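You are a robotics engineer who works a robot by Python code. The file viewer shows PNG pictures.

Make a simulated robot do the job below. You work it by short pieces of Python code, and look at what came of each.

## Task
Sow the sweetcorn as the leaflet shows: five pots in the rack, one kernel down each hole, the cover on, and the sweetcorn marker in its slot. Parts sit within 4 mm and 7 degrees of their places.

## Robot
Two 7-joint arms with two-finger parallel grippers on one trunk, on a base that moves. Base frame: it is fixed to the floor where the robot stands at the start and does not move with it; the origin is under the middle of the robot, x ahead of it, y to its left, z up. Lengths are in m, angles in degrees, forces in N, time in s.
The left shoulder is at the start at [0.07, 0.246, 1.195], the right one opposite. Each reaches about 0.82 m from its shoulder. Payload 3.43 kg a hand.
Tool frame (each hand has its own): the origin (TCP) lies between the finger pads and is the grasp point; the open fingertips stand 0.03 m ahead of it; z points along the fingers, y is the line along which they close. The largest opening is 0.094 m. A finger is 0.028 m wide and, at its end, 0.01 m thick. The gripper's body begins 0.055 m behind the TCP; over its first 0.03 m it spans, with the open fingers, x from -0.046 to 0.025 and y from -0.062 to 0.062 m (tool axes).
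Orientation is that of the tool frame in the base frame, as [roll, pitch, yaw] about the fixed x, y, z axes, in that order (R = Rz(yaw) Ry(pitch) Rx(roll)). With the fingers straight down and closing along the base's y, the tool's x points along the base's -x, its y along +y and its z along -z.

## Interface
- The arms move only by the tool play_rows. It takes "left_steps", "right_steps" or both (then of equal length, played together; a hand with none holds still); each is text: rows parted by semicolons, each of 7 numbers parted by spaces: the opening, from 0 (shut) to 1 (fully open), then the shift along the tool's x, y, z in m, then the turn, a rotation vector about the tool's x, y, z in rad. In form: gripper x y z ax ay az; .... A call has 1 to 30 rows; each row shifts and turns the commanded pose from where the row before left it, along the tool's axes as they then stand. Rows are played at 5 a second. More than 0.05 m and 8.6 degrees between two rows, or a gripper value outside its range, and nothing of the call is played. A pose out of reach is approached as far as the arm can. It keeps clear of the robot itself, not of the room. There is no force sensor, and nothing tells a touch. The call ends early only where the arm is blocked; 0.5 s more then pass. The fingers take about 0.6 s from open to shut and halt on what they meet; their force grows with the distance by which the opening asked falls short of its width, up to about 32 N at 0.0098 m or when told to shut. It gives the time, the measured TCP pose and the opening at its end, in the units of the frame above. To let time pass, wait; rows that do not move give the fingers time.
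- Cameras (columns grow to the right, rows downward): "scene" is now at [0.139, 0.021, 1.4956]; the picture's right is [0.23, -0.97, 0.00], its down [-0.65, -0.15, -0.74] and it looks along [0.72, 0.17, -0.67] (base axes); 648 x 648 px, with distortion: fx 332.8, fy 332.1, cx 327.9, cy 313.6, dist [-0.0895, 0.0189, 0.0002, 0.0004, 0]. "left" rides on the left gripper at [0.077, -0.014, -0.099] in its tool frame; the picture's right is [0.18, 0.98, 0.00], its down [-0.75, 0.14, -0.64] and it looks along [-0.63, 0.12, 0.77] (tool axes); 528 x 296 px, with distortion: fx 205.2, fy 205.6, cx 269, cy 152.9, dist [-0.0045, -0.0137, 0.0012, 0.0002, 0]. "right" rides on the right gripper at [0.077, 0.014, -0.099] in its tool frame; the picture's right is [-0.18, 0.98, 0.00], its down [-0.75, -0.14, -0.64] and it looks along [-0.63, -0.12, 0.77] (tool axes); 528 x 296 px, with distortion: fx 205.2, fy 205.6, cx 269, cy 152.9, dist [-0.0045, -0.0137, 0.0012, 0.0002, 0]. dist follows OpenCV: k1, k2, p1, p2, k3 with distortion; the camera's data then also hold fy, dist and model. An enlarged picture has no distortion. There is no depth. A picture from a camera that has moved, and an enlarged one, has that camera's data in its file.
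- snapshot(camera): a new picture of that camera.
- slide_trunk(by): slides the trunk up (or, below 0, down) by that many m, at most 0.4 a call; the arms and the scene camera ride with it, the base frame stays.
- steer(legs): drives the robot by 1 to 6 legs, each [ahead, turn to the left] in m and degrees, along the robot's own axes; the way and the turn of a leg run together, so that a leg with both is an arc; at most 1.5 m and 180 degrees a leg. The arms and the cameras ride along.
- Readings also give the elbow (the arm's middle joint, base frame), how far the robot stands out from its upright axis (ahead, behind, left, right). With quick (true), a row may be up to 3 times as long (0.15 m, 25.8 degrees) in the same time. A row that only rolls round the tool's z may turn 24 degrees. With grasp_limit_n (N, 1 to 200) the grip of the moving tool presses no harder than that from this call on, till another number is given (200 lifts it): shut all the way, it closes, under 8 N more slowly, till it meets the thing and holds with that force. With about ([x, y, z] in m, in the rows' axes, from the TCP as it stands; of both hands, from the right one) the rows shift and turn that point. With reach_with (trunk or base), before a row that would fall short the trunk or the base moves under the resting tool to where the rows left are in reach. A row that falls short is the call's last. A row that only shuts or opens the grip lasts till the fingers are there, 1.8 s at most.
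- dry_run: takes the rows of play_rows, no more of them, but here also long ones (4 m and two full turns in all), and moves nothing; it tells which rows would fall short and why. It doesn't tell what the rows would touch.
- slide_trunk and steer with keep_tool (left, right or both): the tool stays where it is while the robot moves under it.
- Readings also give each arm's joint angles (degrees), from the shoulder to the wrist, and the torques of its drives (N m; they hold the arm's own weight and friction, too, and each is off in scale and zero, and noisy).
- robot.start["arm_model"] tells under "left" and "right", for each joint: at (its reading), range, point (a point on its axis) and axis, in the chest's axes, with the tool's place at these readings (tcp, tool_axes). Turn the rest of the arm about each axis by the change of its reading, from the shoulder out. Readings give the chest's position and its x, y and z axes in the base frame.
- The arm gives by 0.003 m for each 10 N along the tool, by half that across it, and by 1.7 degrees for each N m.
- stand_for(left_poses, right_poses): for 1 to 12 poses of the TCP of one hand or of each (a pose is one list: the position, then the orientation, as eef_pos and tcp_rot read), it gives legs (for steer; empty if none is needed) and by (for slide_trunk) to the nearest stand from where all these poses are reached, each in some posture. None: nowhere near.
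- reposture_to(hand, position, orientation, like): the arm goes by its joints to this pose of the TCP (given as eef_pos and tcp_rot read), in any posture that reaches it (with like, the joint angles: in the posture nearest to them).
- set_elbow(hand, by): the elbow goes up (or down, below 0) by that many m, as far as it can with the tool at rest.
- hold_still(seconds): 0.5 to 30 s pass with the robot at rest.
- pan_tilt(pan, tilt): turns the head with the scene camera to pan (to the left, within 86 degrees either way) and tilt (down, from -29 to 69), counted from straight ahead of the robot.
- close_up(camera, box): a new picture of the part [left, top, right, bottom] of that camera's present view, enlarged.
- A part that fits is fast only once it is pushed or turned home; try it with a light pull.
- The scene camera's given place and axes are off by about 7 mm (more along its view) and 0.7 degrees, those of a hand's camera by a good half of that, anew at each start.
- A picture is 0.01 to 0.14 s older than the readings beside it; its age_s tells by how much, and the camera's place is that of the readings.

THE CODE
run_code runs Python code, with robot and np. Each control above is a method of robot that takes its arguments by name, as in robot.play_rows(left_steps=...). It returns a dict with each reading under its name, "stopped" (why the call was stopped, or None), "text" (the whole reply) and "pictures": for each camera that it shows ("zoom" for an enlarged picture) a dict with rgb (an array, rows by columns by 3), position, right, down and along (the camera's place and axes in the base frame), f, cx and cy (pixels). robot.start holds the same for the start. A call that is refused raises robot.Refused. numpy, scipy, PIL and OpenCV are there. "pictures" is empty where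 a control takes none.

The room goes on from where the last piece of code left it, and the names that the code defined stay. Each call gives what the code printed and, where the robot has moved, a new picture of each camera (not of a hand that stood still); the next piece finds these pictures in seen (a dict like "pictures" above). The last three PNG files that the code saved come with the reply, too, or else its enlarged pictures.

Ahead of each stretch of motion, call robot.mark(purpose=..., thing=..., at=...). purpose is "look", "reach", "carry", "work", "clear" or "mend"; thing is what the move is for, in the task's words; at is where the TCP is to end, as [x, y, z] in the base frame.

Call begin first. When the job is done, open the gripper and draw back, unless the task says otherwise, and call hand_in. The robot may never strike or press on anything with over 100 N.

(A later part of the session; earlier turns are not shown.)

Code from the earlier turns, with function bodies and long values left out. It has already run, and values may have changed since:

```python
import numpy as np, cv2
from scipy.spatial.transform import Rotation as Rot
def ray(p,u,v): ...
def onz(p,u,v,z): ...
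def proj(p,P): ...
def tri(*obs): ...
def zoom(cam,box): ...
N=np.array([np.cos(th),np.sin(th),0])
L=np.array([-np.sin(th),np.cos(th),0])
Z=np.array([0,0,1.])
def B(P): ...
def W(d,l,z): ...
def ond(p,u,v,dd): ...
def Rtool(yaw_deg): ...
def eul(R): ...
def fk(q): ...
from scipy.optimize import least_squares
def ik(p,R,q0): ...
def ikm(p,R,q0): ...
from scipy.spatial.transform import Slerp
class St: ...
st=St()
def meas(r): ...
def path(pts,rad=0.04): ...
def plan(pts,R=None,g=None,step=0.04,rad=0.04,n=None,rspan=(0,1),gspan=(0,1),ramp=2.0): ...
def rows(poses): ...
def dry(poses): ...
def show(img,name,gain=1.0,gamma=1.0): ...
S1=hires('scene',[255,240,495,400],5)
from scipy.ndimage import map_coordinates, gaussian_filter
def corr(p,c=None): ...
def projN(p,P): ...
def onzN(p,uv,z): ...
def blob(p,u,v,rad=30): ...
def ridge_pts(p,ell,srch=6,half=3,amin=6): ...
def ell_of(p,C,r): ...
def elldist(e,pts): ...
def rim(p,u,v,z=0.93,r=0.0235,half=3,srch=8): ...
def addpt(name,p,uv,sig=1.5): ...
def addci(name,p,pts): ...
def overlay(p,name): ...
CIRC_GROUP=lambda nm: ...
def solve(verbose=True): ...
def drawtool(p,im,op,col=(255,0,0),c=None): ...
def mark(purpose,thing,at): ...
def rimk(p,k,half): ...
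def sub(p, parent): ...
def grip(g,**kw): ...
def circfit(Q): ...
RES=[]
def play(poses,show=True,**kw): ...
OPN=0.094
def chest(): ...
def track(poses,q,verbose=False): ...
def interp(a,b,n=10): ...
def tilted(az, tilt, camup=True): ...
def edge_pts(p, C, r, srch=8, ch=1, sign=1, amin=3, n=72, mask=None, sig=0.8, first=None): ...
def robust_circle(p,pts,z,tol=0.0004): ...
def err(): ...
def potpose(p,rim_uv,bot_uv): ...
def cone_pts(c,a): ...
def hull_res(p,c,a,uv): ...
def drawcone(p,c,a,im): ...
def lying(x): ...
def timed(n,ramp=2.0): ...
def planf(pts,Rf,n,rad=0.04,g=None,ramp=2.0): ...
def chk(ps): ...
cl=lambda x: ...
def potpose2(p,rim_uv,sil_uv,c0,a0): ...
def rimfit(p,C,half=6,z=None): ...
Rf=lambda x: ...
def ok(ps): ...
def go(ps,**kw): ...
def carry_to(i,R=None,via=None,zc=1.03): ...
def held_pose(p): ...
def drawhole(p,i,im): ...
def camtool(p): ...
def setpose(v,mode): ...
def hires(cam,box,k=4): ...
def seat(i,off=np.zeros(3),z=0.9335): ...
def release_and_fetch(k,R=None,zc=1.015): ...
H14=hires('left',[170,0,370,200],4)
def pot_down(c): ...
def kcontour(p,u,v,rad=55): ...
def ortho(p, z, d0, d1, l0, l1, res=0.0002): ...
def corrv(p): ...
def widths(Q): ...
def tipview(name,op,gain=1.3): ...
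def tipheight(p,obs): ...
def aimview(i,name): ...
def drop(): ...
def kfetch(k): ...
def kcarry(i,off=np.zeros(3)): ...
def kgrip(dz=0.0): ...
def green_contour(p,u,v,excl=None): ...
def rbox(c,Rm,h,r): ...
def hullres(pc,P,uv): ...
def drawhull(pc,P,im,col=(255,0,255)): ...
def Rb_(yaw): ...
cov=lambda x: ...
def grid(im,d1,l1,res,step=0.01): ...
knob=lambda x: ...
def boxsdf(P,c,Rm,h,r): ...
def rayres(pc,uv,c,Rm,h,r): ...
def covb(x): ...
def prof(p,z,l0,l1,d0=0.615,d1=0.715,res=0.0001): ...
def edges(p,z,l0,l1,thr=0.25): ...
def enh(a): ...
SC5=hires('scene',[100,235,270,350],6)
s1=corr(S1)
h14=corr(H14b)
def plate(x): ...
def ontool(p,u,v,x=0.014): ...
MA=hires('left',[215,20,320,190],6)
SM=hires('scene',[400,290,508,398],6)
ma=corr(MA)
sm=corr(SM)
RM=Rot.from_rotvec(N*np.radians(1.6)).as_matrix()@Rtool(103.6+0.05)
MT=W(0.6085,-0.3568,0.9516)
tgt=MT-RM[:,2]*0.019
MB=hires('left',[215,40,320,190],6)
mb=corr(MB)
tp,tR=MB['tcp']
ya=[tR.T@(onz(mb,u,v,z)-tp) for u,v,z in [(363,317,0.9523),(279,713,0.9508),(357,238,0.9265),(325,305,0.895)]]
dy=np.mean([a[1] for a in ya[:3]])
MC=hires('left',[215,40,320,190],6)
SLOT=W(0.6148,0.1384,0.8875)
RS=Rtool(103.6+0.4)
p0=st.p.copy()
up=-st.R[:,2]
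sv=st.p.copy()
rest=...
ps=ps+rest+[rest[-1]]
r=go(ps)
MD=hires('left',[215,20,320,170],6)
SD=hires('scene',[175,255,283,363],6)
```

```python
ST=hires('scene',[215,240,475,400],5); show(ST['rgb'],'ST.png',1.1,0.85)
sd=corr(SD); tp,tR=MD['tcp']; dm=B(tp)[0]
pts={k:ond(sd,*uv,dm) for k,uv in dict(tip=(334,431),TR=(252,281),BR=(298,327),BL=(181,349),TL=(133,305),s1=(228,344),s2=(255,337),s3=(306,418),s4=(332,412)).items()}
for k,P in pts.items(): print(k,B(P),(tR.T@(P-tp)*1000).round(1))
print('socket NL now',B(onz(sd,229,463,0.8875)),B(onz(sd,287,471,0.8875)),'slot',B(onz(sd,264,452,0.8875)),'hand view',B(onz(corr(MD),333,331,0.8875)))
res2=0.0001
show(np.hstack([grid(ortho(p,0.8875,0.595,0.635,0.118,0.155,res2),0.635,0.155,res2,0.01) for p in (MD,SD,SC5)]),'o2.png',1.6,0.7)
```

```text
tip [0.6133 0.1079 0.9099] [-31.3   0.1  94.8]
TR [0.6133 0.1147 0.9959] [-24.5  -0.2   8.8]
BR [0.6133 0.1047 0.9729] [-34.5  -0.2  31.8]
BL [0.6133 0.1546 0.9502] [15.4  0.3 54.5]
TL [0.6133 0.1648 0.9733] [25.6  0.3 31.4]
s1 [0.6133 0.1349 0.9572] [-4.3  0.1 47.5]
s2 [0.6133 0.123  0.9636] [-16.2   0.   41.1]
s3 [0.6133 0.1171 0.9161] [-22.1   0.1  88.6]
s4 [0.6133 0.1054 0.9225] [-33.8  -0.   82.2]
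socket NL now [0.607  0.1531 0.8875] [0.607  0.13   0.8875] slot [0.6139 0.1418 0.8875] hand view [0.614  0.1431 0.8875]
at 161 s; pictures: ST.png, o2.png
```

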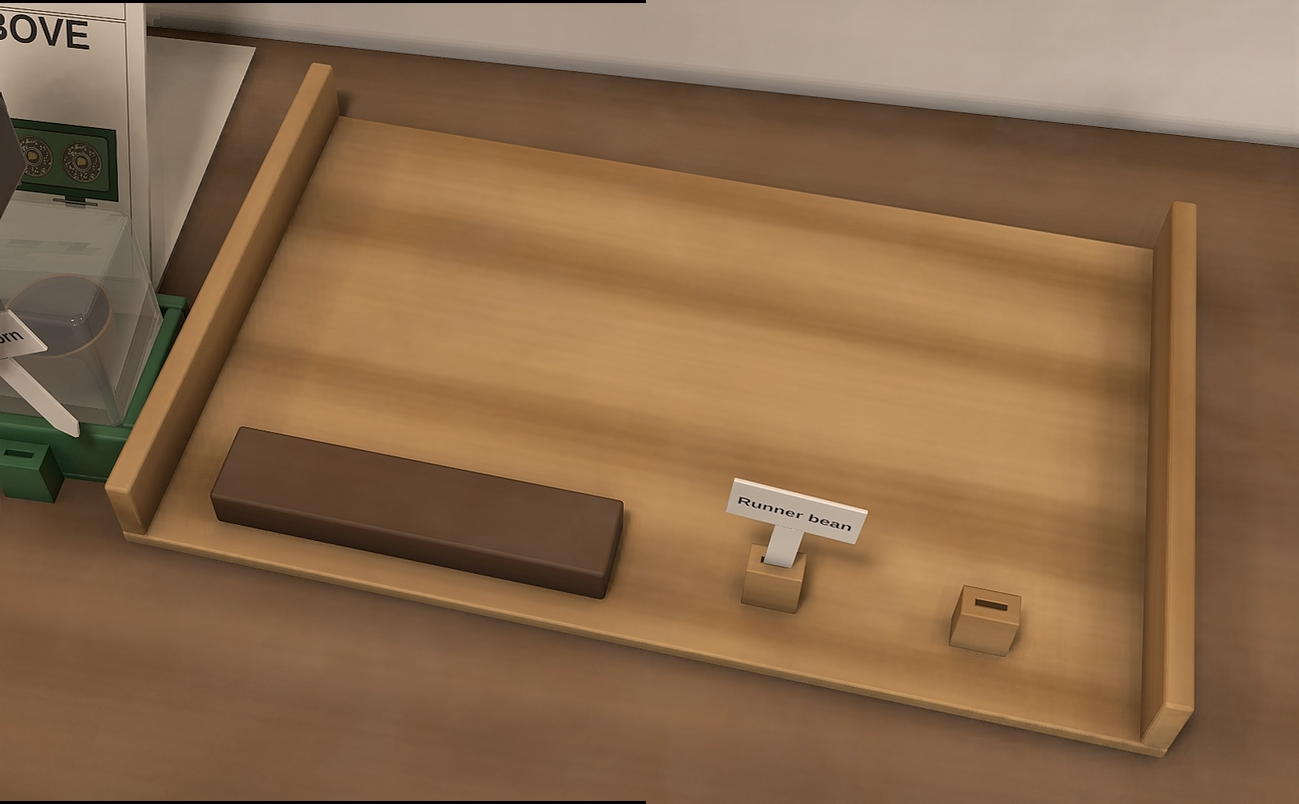

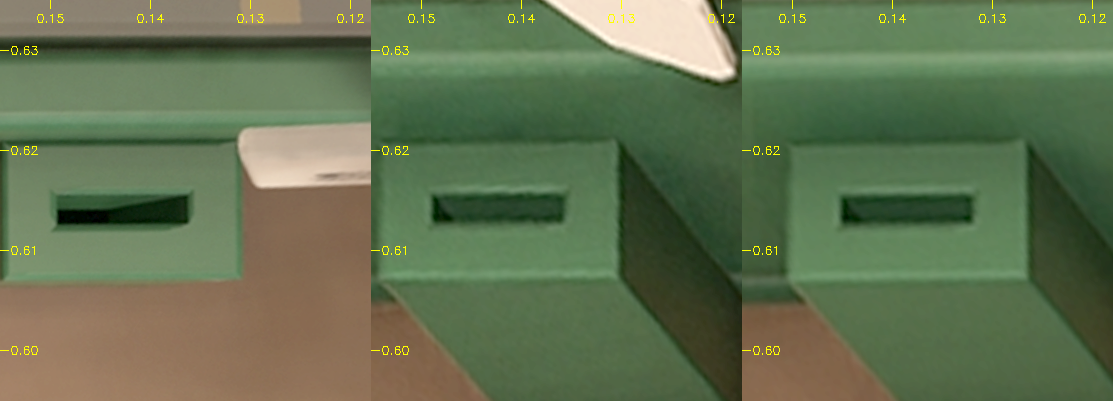

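```python
stc=corr(ST)
def tray_pts(p,pp): return np.array([B(onz(p,u,v,z))[:2] for u,v,z in pp])
Tb=tray_pts(s1,[(52,601,0.8605),(1120,754,0.8605),(196,103,0.911),(1074,199,0.911),(162,479,0.888),(560,531,0.888)])
Ta=tray_pts(stc,[(126,541,0.8605),(1162,757,0.8605),(322,65,0.911),(1184,202,0.911),(240,427,0.888),(624,501,0.888)])
print(Tb,Ta,Ta-Tb,sep='\n')
def rigid(A,Bq):
    a,b=A-A.mean(0),Bq-Bq.mean(0); ang=np.arctan2((a[:,0]*b[:,1]-a[:,1]*b[:,0]).sum(),(a*b).sum()); return ang,A.mean(0),Bq.mean(0)
ang,ca,cb=rigid(Tb[:4],Ta[:4]); print('turn',np.degrees(ang),'centre',ca,'->',cb)
md=corr(MD)
print('rack outer edge / cover wall in hand view',B(onz(md,386,228,0.8605)),B(onz(md,452,5,0.8985)),B(onz(md,362,400,0.8875)))
d_,o_=None,None
for z,nm in ((0.8985,'rim'),(0.964,'cover top')):
    o=ortho(MD,z,0.612,0.645,0.165,0.18,0.00005).astype(float).mean(1); g=np.linalg.norm(np.gradient(gaussian_filter(o,(2,0)),axis=0),axis=1); d=0.645-np.arange(len(g))*0.00005
    print(nm,[(round(float(d[i]),4),round(float(g[i]),1)) for i in range(1,len(g)-1) if g[i]>g[i-1] and g[i]>=g[i+1] and g[i]>0.6])
TIP=np.array([-0.0313,0.0,0.0948]); phi=23.5
RI=Rot.from_rotvec(Z*np.radians(0.5)).as_matrix()@tilted(90,phi)
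SLOT=W(0.6142,0.1427,0.8875)
def tcp_for(tip,R): return tip-R@TIP
tip0=st.p+st.R@TIP; sl=Slerp([0,1],Rot.from_matrix([st.R,RI])); ps=[]
for x in timed(7):
    R=sl(x).as_matrix(); ps.append((tcp_for(tip0+(SLOT+Z*0.008-tip0)*np.array([x,x,x*x]),R),R,0.0))
ps+=[ps[-1]]; chk(ps); print(ok(ps),B(ps[-1][0]),B(RI@np.array([-np.sin(np.radians(phi)),0,np.cos(np.radians(phi))])))
```

```text
[[ 0.5728  0.0248]
 [ 0.5735 -0.4354]
 [ 0.8439  0.0165]
 [ 0.8443 -0.4264]
 [ 0.6268 -0.0155]
 [ 0.6278 -0.1946]]
[[ 0.5924  0.0903]
 [ 0.5605 -0.3676]
 [ 0.862   0.0618]
 [ 0.8315 -0.3791]
 [ 0.6439  0.0469]
 [ 0.6319 -0.1323]]
[[ 0.0196  0.0654]
 [-0.013   0.0677]
 [ 0.0181  0.0453]
 [-0.0128  0.0473]
 [ 0.0171  0.0623]
 [ 0.0042  0.0624]]
turn -4.104982786180067 centre [ 0.7086 -0.2051] -> [ 0.7116 -0.1487]
rack outer edge / cover wall in hand view [0.6217 0.1544 0.8605] [0.6212 0.1946 0.8985] [0.6215 0.1321 0.8875]
rim [(0.6449, 0.6), (0.6379, 0.7), (0.6367, 6.7), (0.636, 1.4), (0.6356, 2.2), (0.6352, 0.7), (0.6311, 1.3), (0.6302, 0.7), (0.6298, 6.8), (0.6285, 2.9), (0.6271, 2.6), (0.6226, 3.1), (0.6222, 1.4), (0.6214, 2.4), (0.6208, 1.7), (0.6182, 2.5), (0.6178, 3.0)]
cover top [(0.6448, 0.9), (0.6444, 0.9), (0.6436, 0.9), (0.6431, 0.9), (0.6426, 0.9), (0.6421, 0.9), (0.6417, 0.9), (0.6414, 0.9), (0.6411, 0.9), (0.6329, 11.7), (0.6326, 9.5), (0.6324, 6.7), (0.6321, 9.8), (0.6311, 1.0), (0.6277, 0.7), (0.6268, 0.9), (0.6265, 1.0), (0.6256, 7.5), (0.6251, 1.4), (0.6248, 2.2), (0.6217, 1.6), (0.6208, 8.6), (0.6199, 3.2), (0.619, 3.5), (0.6159, 2.9), (0.6151, 3.1), (0.6141, 4.6), (0.6137, 4.4)]
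rows 8 max step 0.004 turn 4.7
True [0.6143 0.1336 0.9949] [ 0. -0. -1.]
at 161 s; pictures: scene
```

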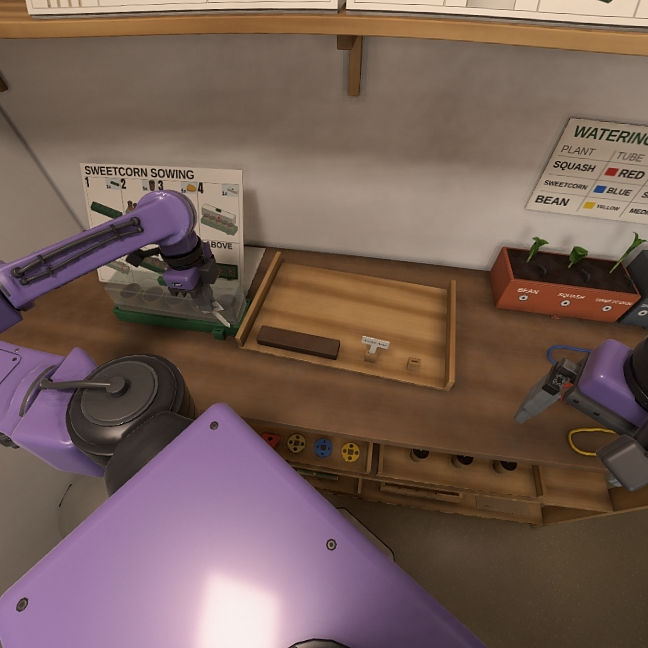

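```python
mark('mend','sweetcorn marker',ps[-1][0])
ps=[(p+N*0.0006,R,g) for p,R,g in ps]
r=go(ps)
def markview():
    a=hires('left',[215,20,320,170],6); b=hires('scene',[175,265,283,373],6); return a,b
ME,SE=markview()
im=ME['rgb'].copy(); me=corr(ME); tp,tR=ME['tcp']; tipw=tp+tR@TIP
for dl in (-0.02,0.04): pass
u=projN(me,[np.r_[tipw[:2],0.8875]+L*x for x in (-0.01,0.05)]); cv2.line(im,tuple(np.round(u[0]).astype(int).tolist()),tuple(np.round(u[1]).astype(int).tolist()),(255,0,0),1,cv2.LINE_AA)
show(im,'ME.png',1.4,0.8); show(cv2.resize(SE['rgb'][180:520,100:440],None,fx=2.5,fy=2.5,interpolation=cv2.INTER_CUBIC),'SE.png',1.3,0.8); print(B(tipw))
```

```text
t 163.1 stop None cmd [0.6149 0.1336 0.9949] err mm [ 0.6953 -0.0045 -0.9181] rot err [0.15 0.23 0.08] open 0.0012 q [68.4, 113.8, 102.6, 133.8, -61.2, -121.3, 4.9] elbow [0.3919 0.299  1.2313]
[0.6152 0.143  0.8946]
at 163 s; pictures: scene, left, ME.png, SE.png
```

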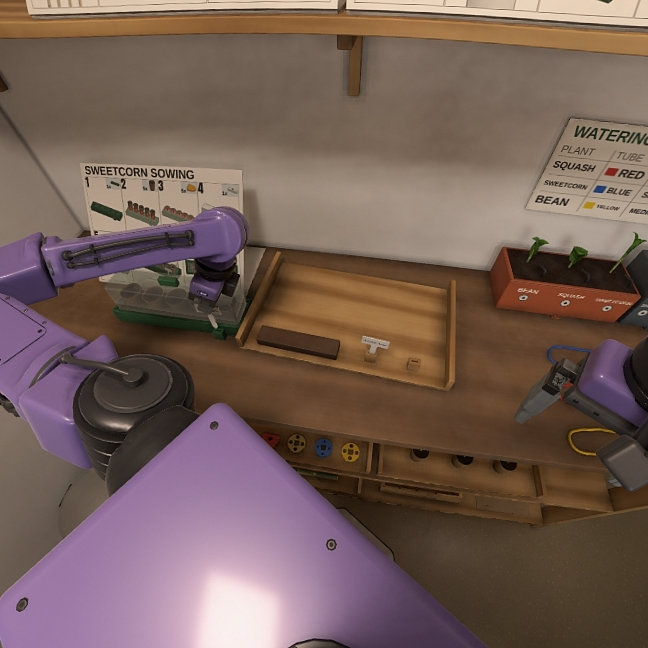

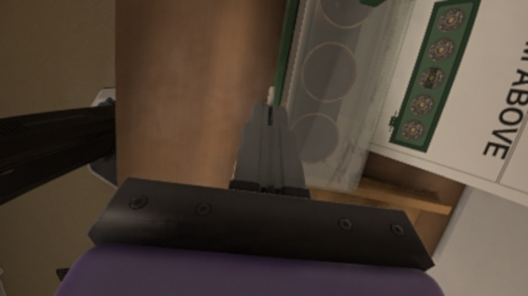

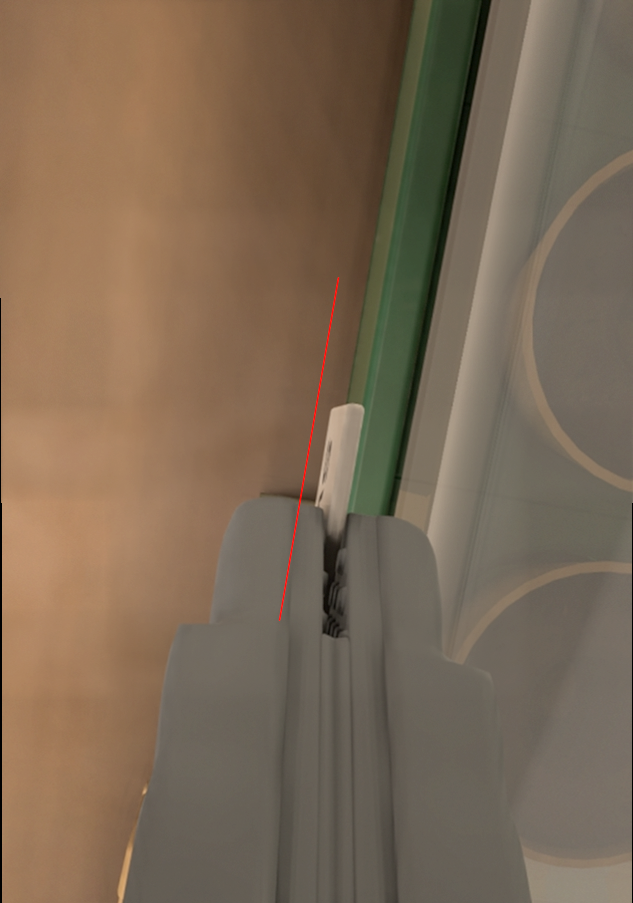

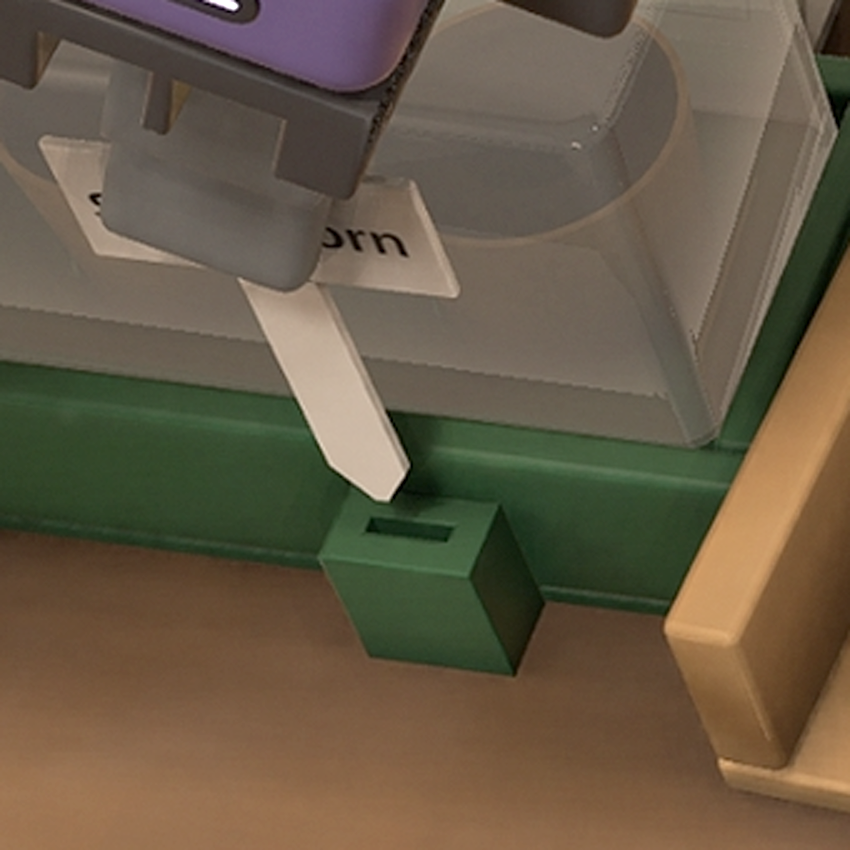

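```python
def dprof(p,z=0.8985,l0=0.165,l1=0.19):
    o=ortho(p,z,0.6195,0.640,l0,l1,0.00005).astype(float).mean(1); return np.gradient(gaussian_filter(o,(2,0)),axis=0)
def dshift(p,ref):
    a,b=dprof(p),dprof(ref); na=np.linalg.norm(a,axis=1); nb=np.linalg.norm(b,axis=1)
    d=0.640-np.arange(len(na))*0.00005
    print([(round(float(d[i]),4),round(float(na[i]),1)) for i in range(1,len(na)-1) if na[i]>na[i-1] and na[i]>=na[i+1] and na[i]>0.8])
    sc_=[np.sum(a[60:-60]*np.roll(b,k,0)[60:-60]) for k in range(-50,51)]; return -(np.argmax(sc_)-50)*0.00005
dshift(MD,MD); sh=dshift(ME,MD); print('rack shift in this view',sh,'slot d',0.6140+sh,'tip d',B(tipw)[0])
def plate_y(p):
    tp,tR=p['tcp']; o,d=ray(corr(p),352,406); o=tR.T@(o-tp); d=tR.T@d; return (o+d*(0.0314-o[2])/d[2])*1000
print(plate_y(ME))
se=corr(SE); cv_=lambda u,v:(100+(u+.5)/2.5-.5,180+(v+.5)/2.5-.5)
S_=B(onz(se,*cv_(409,530),0.8875)); print('scene slot',S_,'tip',B(ond(se,*cv_(385,501),S_[0])),'stem top',B(ond(se,*cv_(283,283),S_[0])),'shoulders',B(ond(se,*cv_(330,468),S_[0])),B(ond(se,*cv_(410,468),S_[0])))
print('plate',[B(ond(se,*cv_(u,v),S_[0])) for u,v in [(39,138),(414,179),(459,297),(97,256)]])
```

```text
[(0.6367, 6.5), (0.6359, 1.3), (0.6356, 2.1), (0.6311, 1.3), (0.6306, 0.9), (0.6298, 6.9), (0.6292, 2.6), (0.6285, 2.9), (0.6271, 2.6), (0.6226, 3.1), (0.6221, 1.5), (0.6214, 2.3), (0.6208, 1.8)]
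[(0.6385, 0.8), (0.6373, 7.0), (0.6325, 1.4), (0.6317, 0.9), (0.6311, 9.4), (0.6304, 1.3), (0.6299, 2.7), (0.6287, 1.9), (0.624, 1.9), (0.6235, 1.4), (0.6228, 2.1), (0.6221, 1.7), (0.6198, 1.2)]
rack shift in this view 0.0014 slot d 0.6154 tip d 0.6151613993781928
[25.4541 -0.4247 31.4   ]
scene slot [0.6141 0.1423 0.8875] tip [0.6141 0.144  0.8949] stem top [0.6141 0.1433 0.9494] shoulders [0.6141 0.1506 0.9021] [0.6141 0.137  0.9051]
plate [array([0.6141, 0.1705, 0.9769]), array([0.6141, 0.1153, 0.9787]), array([0.6141, 0.1164, 0.9517]), array([0.6141, 0.1712, 0.95  ])]
at 163 s; pictures: none, as the robot has not moved
```

```python
RI2=Rot.from_rotvec(Z*np.radians(0.45)).as_matrix()@tilted(90,phi-1.0)
tipc=st.p+st.R@TIP-L*0.0008+N*0.0001
mark('work','sweetcorn marker',tcp_for(tipc-Z*0.031,RI2))
ps=[(tcp_for(tipc-Z*dz,RI2),RI2,0.0) for dz in (0.002,0.005,0.008,0.011,0.013,0.013)]
r=go(ps); print(r['left_joint torques'],RES[-2]['left_joint torques'])
MF,SF=markview(); show(cv2.resize(SF['rgb'][180:520,100:440],None,fx=2.5,fy=2.5,interpolation=cv2.INTER_CUBIC),'SE.png',1.3,0.8); show(MF['rgb'],'ME.png',1.4,0.8)
tp,tR=MF['tcp']; sh=dshift(MF,MD); print('slot d',0.6140+sh,'tip',B(tp+tR@TIP))
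```

```text
t 164.5 stop None cmd [0.615  0.1345 0.9821] err mm [ 0.3535  1.7979 -1.3618] rot err [0.25 0.25 0.33] open 0.0012 q [69.1, 114.0, 99.6, 133.5, -64.7, -117.5, 2.8] elbow [0.3911 0.2981 1.231 ]
[2.68, 4.93, 5.98, -1.14, -0.2, -0.13, 0.07] [2.79, 5.6, 6.06, -1.44, -0.12, -0.28, 0.1]
[(0.6374, 6.8), (0.6321, 1.4), (0.6313, 0.9), (0.6308, 9.7), (0.6301, 1.1), (0.6296, 2.8), (0.6284, 1.7), (0.6237, 1.8), (0.6232, 1.3), (0.6226, 1.1), (0.6219, 2.5), (0.6212, 2.7)]
slot d 0.6151 tip [0.6149 0.1442 0.8812]
at 165 s; pictures: scene, left, SE.png, ME.png
```

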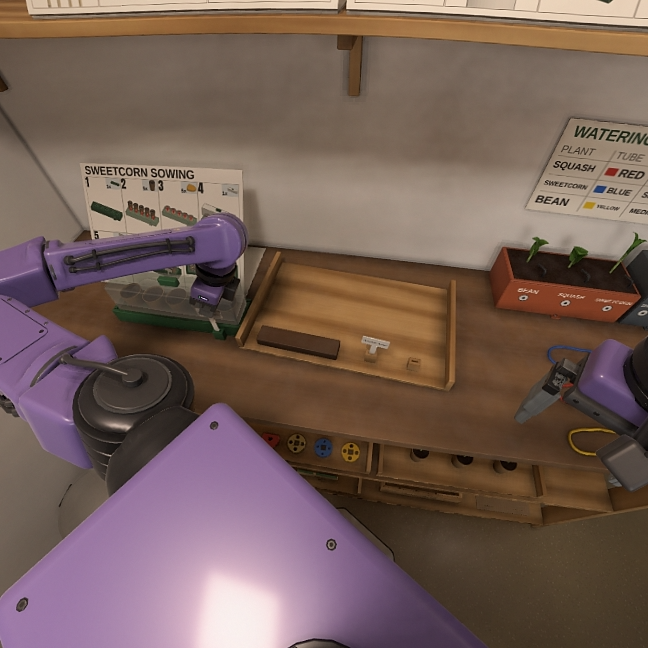

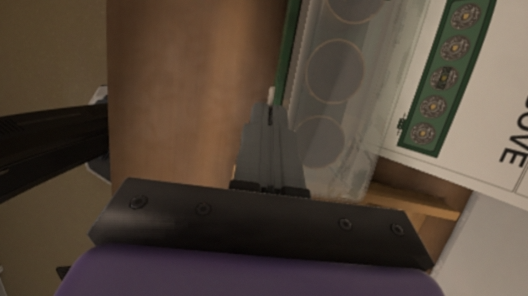

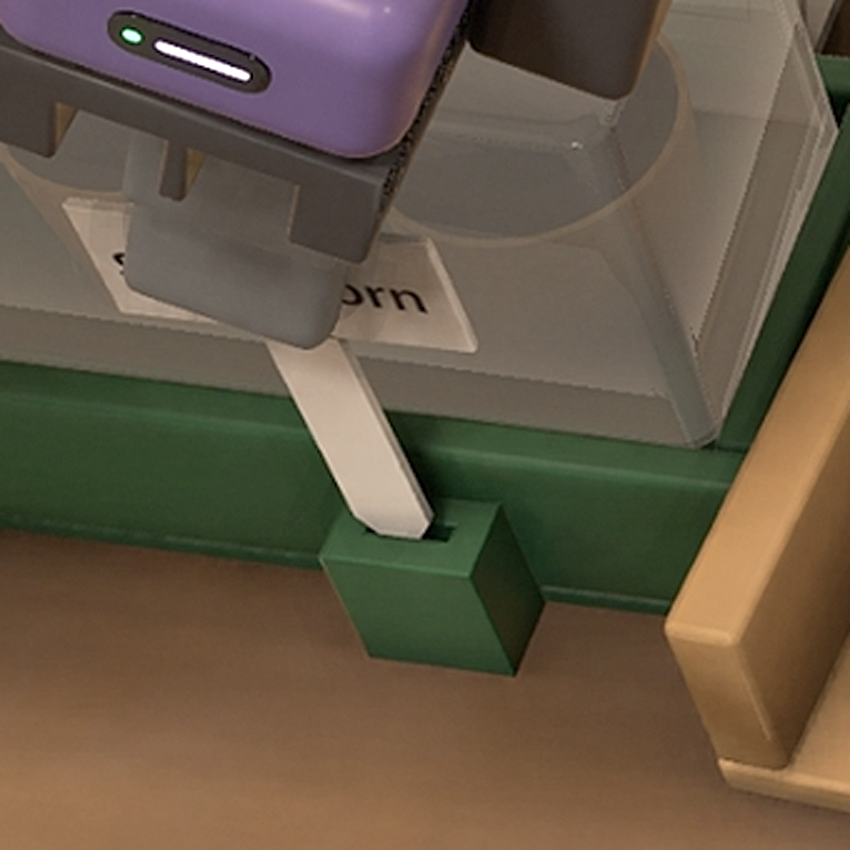

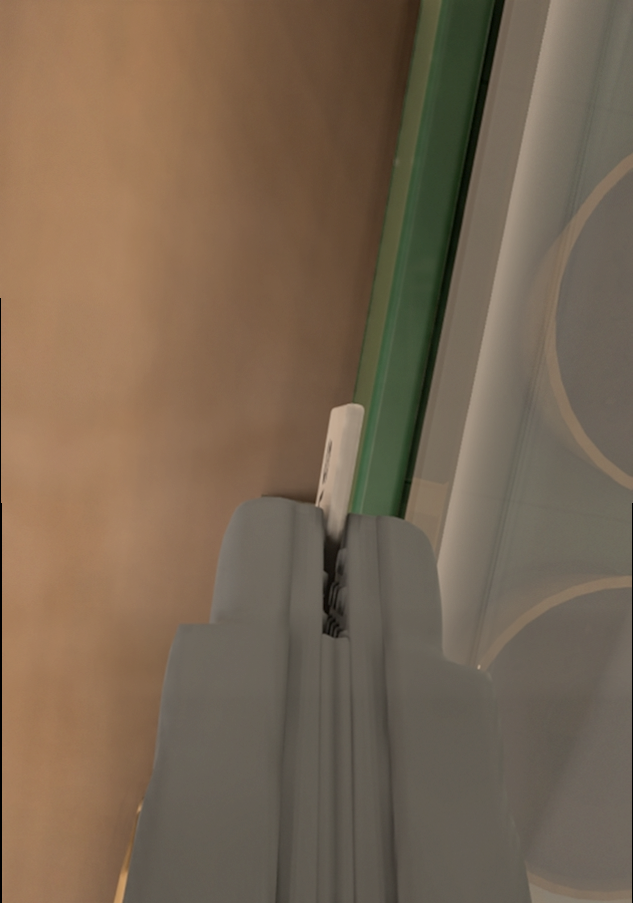

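```python
sf=corr(SF); print([B(ond(sf,*cv_(u,v),0.6131)) for u,v in [(353,517),(433,517),(268,341),(345,340)]])
b=st.p-L*0.0014
ps=[(b-Z*dz,RI2,0.0) for dz in (0.0005,0.003,0.007,0.012,0.016,0.019,0.0205,0.0205)]
r=go(ps); print(r['left_joint torques'],RES[-2]['left_joint torques'])
MG,SG=markview(); show(cv2.resize(SG['rgb'][180:520,100:440],None,fx=2.5,fy=2.5,interpolation=cv2.INTER_CUBIC),'SE.png',1.3,0.8); show(MG['rgb'],'ME.png',1.4,0.8)
tp,tR=MG['tcp']; sh=dshift(MG,MD); print('slot d',0.6140+sh,'tip',B(tp+tR@TIP))
```

```text
[array([0.6131, 0.1502, 0.8906]), array([0.6131, 0.1365, 0.8937]), array([0.6131, 0.1498, 0.9355]), array([0.6131, 0.1372, 0.9384])]
t 166.2 stop None cmd [0.615  0.1331 0.9616] err mm [-0.9617  0.7382  0.2382] rot err [0.25 0.25 0.33] open 0.0012 q [68.6, 112.6, 96.3, 133.0, -69.0, -114.0, 2.4] elbow [0.3975 0.2979 1.2251]
[3.06, 6.13, 5.42, -1.38, -0.07, -0.07, 0.19] [2.68, 4.93, 5.98, -1.14, -0.2, -0.13, 0.07]
[(0.637, 6.9), (0.6297, 11.1), (0.6285, 3.4), (0.6281, 1.0), (0.6274, 1.1), (0.6226, 1.4), (0.6214, 0.9), (0.6208, 2.6)]
slot d 0.6141 tip [0.6136 0.1418 0.8623]
at 166 s; pictures: scene, left, SE.png, ME.png
```

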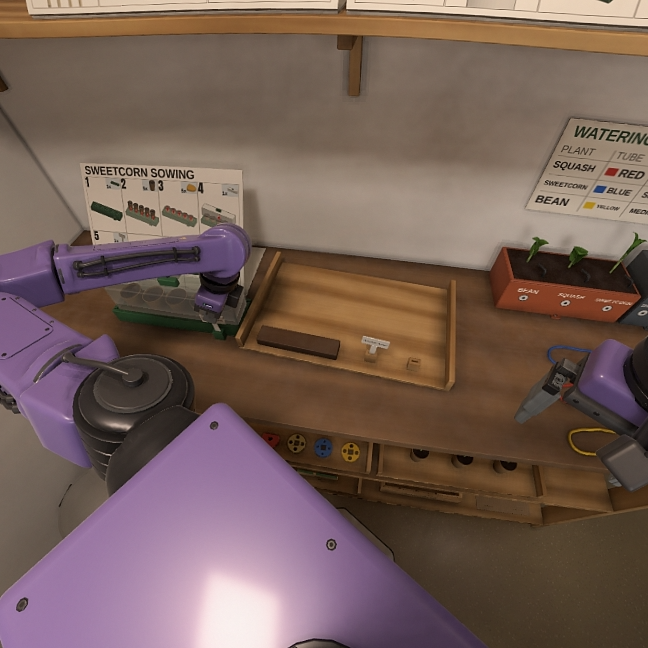

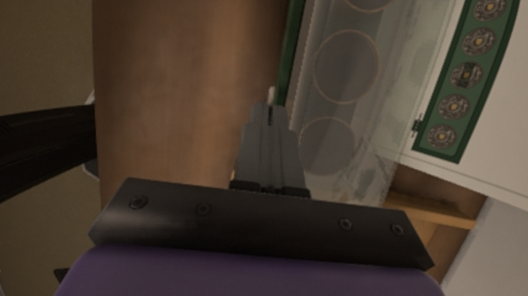

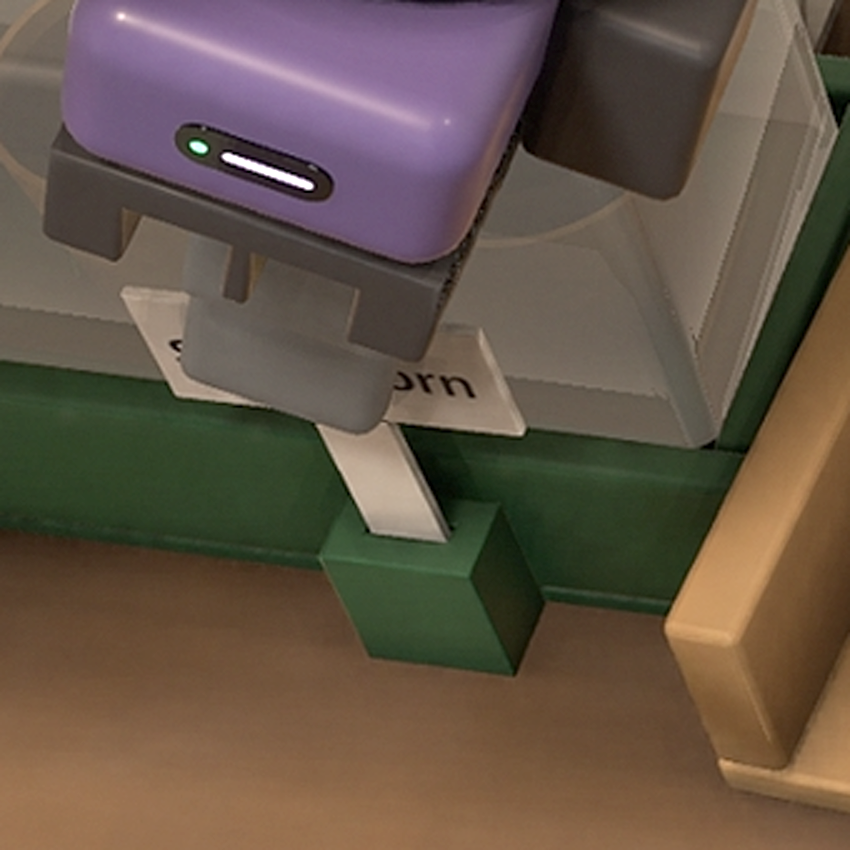

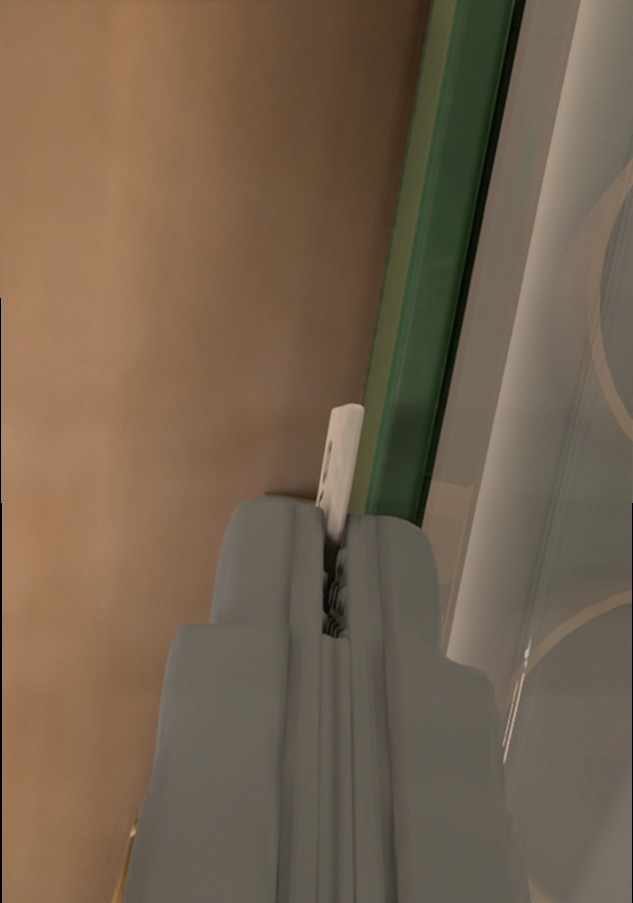

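```python
SPL=hires('scene',[440,225,648,400],3); show(SPL['rgb'],'SPL.png',1.1,0.85); spl=corr(SPL)
h14c=corr(H14)
P,e=tri((s1,1158,706),(h14,517,722)); print('wall near top outer',B(P),e)
zt=0.911
print('before: wall top',[B(onz(s1,u,v,zt))[:2] for u,v in [(1135,703),(1158,708),(1063,198),(1085,200)]])
print('now: wall top',[B(onz(stc,u,v,zt))[:2] for u,v in [(1168,704),(1194,710),(1173,202),(1196,204)]])
sc0=corr(S1)
for z in (0.93,0.95,0.97): print(z,'planter corner (hand view)',B(onz(h14c,383,724,z)),B(onz(h14c,368,770,z)))
```

```text
wall near top outer [ 0.572  -0.4298  0.9028] [0.0051, 0.0051]
before: wall top [array([ 0.5701, -0.4229]), array([ 0.5694, -0.4315]), array([ 0.8442, -0.4211]), array([ 0.8444, -0.4316])]
now: wall top [array([ 0.558 , -0.3558]), array([ 0.557 , -0.3656]), array([ 0.8307, -0.3738]), array([ 0.8311, -0.3847])]
0.93 planter corner (hand view) [ 0.7937 -0.4191  0.93  ] [ 0.7927 -0.4399  0.93  ]
0.95 planter corner (hand view) [ 0.7906 -0.3971  0.95  ] [ 0.7897 -0.4153  0.95  ]
0.97 planter corner (hand view) [ 0.7875 -0.3751  0.97  ] [ 0.7867 -0.3906  0.97  ]
at 166 s; pictures: SPL.png
```

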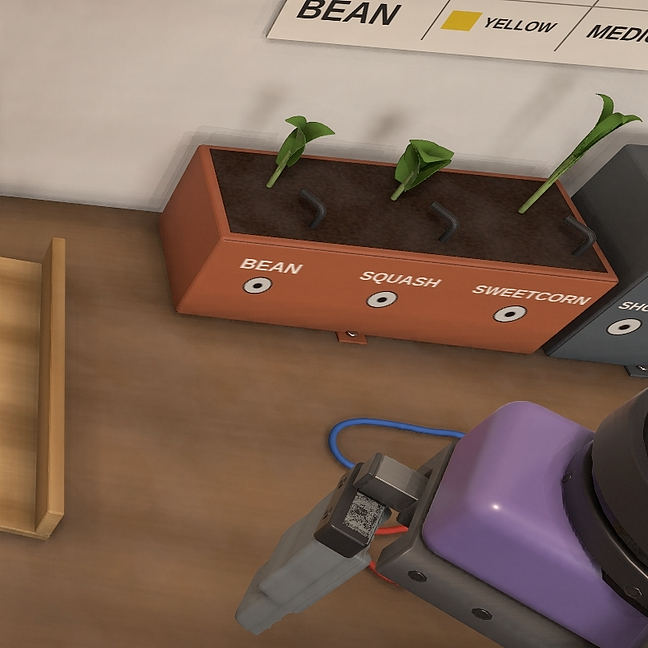

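```python
P,e=tri((s1,1135,703),(h14,517,724)); print('wall inner top corner',B(P),e)
mark('clear','sweetcorn marker',[st.p[0],st.p[1],1.02])
b=st.p-N*0.0004
ps=[(b,st.R.copy(),0.0052/OPN)]*2+[(b+Z*dz-N*dn,st.R.copy(),0.0052/OPN) for dz,dn in ((0.004,0),(0.013,0),(0.027,0),(0.043,0.001),(0.055,0.003))]
r=go(ps)
MH,SH=markview(); show(cv2.resize(SH['rgb'][180:520,100:440],None,fx=2.5,fy=2.5,interpolation=cv2.INTER_CUBIC),'SE.png',1.3,0.8); show(MH['rgb'],'ME.png',1.4,0.8)
```

```text
wall inner top corner [ 0.5736 -0.4248  0.9035] [0.0012, 0.0012]
t 168.6 stop None cmd [0.6116 0.1331 1.0166] err mm [-0.5921  0.5453 -1.2618] rot err [0.07 0.11 0.09] open 0.0044 q [69.7, 115.7, 105.6, 134.8, -56.3, -124.3, 5.3] elbow [0.383  0.303  1.2349]
at 169 s; pictures: scene, left, SE.png, ME.png
```

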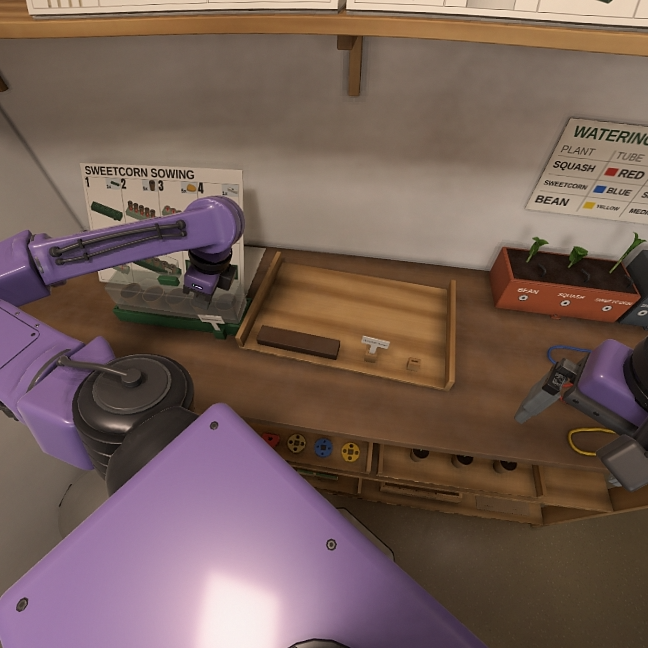

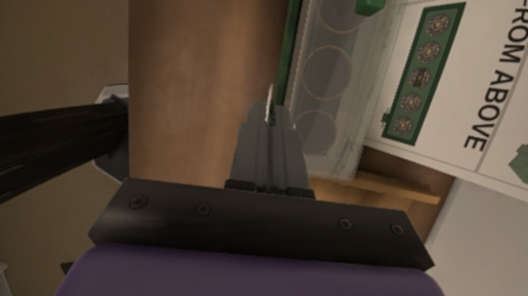

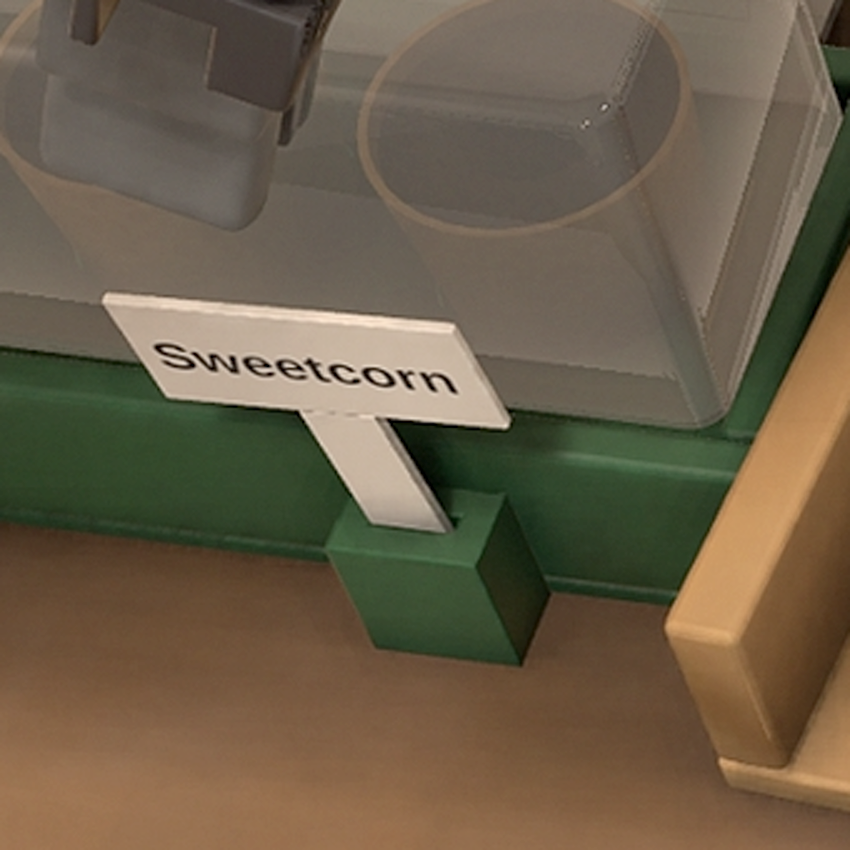

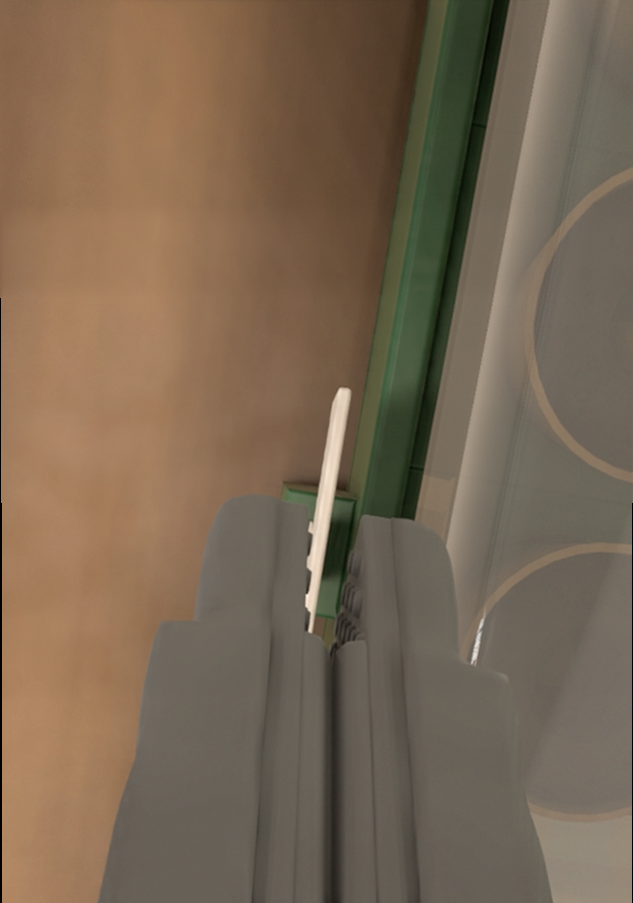

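```python
SI=hires('scene',[100,235,270,350],6); show(SI['rgb'],'SI.png',1.4,0.8)
MI=hires('left',[260,0,440,200],4); show(MI['rgb'],'MI.png',1.5,0.75)
b1=grid(ortho(SI,0.8985,0.60,0.72,0.07,0.43,0.00034),0.72,0.43,0.00034,0.02); b0=grid(ortho(SC5,0.8985,0.60,0.72,0.07,0.43,0.00034),0.72,0.43,0.00034,0.02)
show(np.vstack([enh(b0),enh(b1)]),'o1.png')
sh=dshift(MH,MD)
```

```text
[(0.6398, 5.2), (0.6344, 1.1), (0.6331, 7.4), (0.6309, 1.1), (0.6302, 2.3), (0.6291, 1.5), (0.6243, 1.3), (0.6232, 0.9), (0.6226, 2.2), (0.6198, 1.8)]
at 169 s; pictures: SI.png, MI.png, o1.png
```

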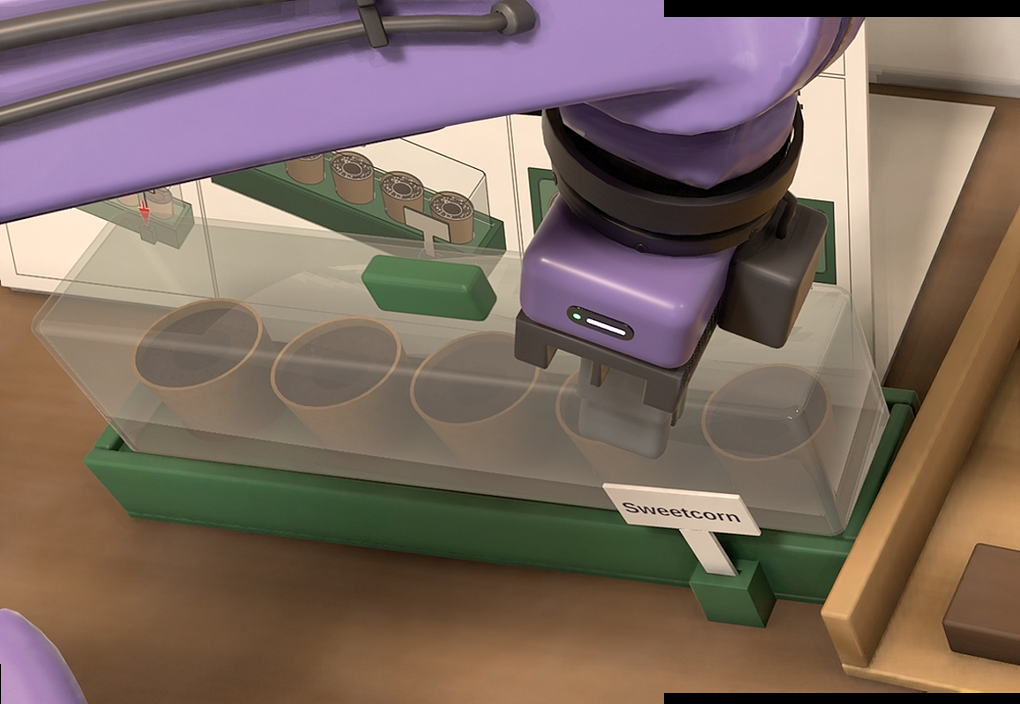

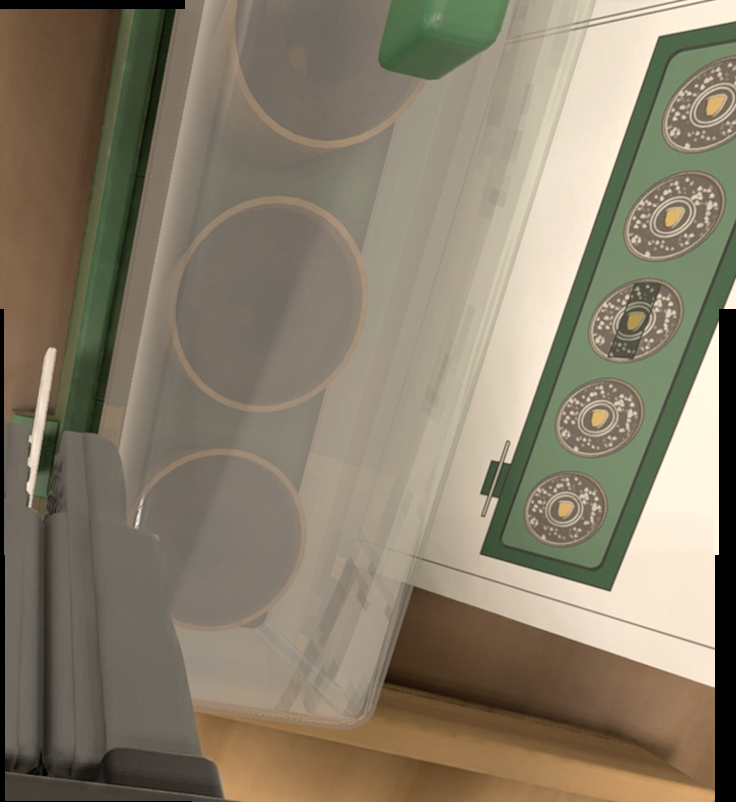

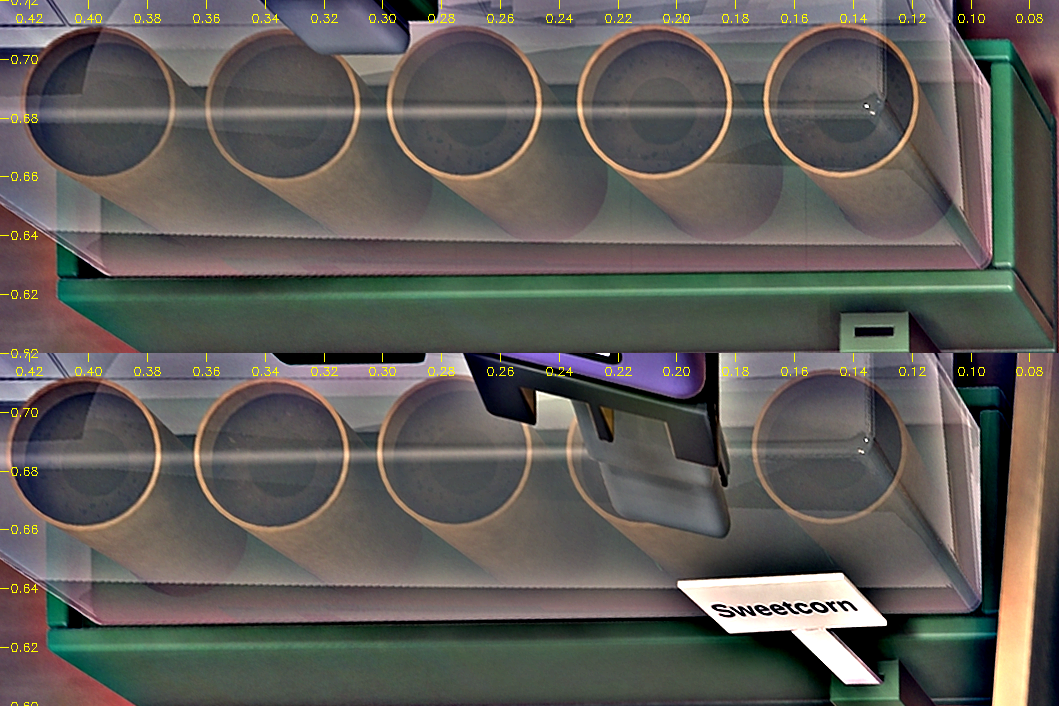

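```python
MJ=hires('left',[330,0,418,50],6)
ko2=[(SI,green_contour(SI,420,280,lambda q:(q[1]<268 and q[0]>440))),(MI,green_contour(MI,440,30,lambda q:q[1]<6))]
im=SI['rgb'].copy()
def knob2(x): return rbox(W(*x[:3]),Rb_(0.01),[0.0067,0.0213,0.0097],0.002)
uvS=np.array([(377,256),(400,258),(430,261),(363,272),(366,287),(378,305),(410,312),(450,316),(480,320),(495,300),(488,283),(478,268)],float)
uvM=np.array([(383,20),(380,55),(390,71),(420,78),(445,74),(475,52),(495,36),(501,15)],float)
s=least_squares(lambda x:np.r_[hullres(corr(SI),knob2(x),uvS),hullres(corr(MI),knob2(x),uvM)/2],[0.667,0.253,0.978],x_scale=0.001,loss='soft_l1'); print('knob centre',s.x,s.fun.round(1))
# top right far corner and right edge of the cover
def cov2(x):
    Rm=Rb_(x[3])@Rot.from_rotvec([x[4],x[5],0]).as_matrix(); return W(*x[:3]),Rm,[0.0333,0.153,0.0375],0.004
oS=[(115,219),(160,223),(330,240),(835,286),(852,300),(862,330),(880,385),(880,425),(855,510),(825,533),(770,526),(560,499),(100,415),(60,365),(33,325),(60,283)]
oM=[(598,20),(540,190),(480,372),(420,560),(385,680),(345,727),(270,720),(200,712),(168,10),(135,220),(105,405)]
s=least_squares(lambda x:np.r_[rayres(corr(SI),oS,*cov2(x)),rayres(corr(MI),oM,*cov2(x))],[0.667,0.253,0.9307,0.01,0.001,0.001],x_scale=[.001]*3+[.01]*3,loss='soft_l1',f_scale=0.5,diff_step=1e-4); print('cover',s.x,np.degrees(s.x[3:]),s.fun.round(1))
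drawhull(corr(SI),rbox(*cov2(s.x)),im); show(im,'SI.png',1.4,0.8)
si=corr(SI); print('rack near rim outer',[B(onz(si,u,v,0.8985))[:2] for u,v in [(90,461),(400,499),(830,553)]],'was',[B(onz(corr(SC5),u,v,0.8985))[:2] for u,v in [(103,472),(400,509),(860,566)]])
```

```text
knob centre [0.6653 0.2511 0.9795] [-1.8 -1.7 -1.3  0.4  0.3 -0.5 -1.6 -2.2 -1.7 -0.9 -0.6 -2.  -0.4 -3.2
  0.7  0.8  0.9 -0.4 -0.2 -0.5]
cover [ 0.6656  0.2518  0.9311  0.0144 -0.0076  0.0217] [ 0.8231 -0.4359  1.2437] [ 0.3 -2.7 -2.5 -0.2 -0.5 -0.2  0.1 -0.7  2.5  0.7  0.5 -0.5 -0.2 -0.5
 -0.5  1.2  1.8  0.9  0.3 -0.1  0.3 -0.3  0.2  0.4  1.4  0.1 -0.9]
rack near rim outer [array([0.62  , 0.4108]), array([0.6219, 0.2769]), array([0.6238, 0.0983])] was [array([0.6184, 0.4073]), array([0.62  , 0.2784]), array([0.6225, 0.087 ])]
at 169 s; pictures: SI.png
```

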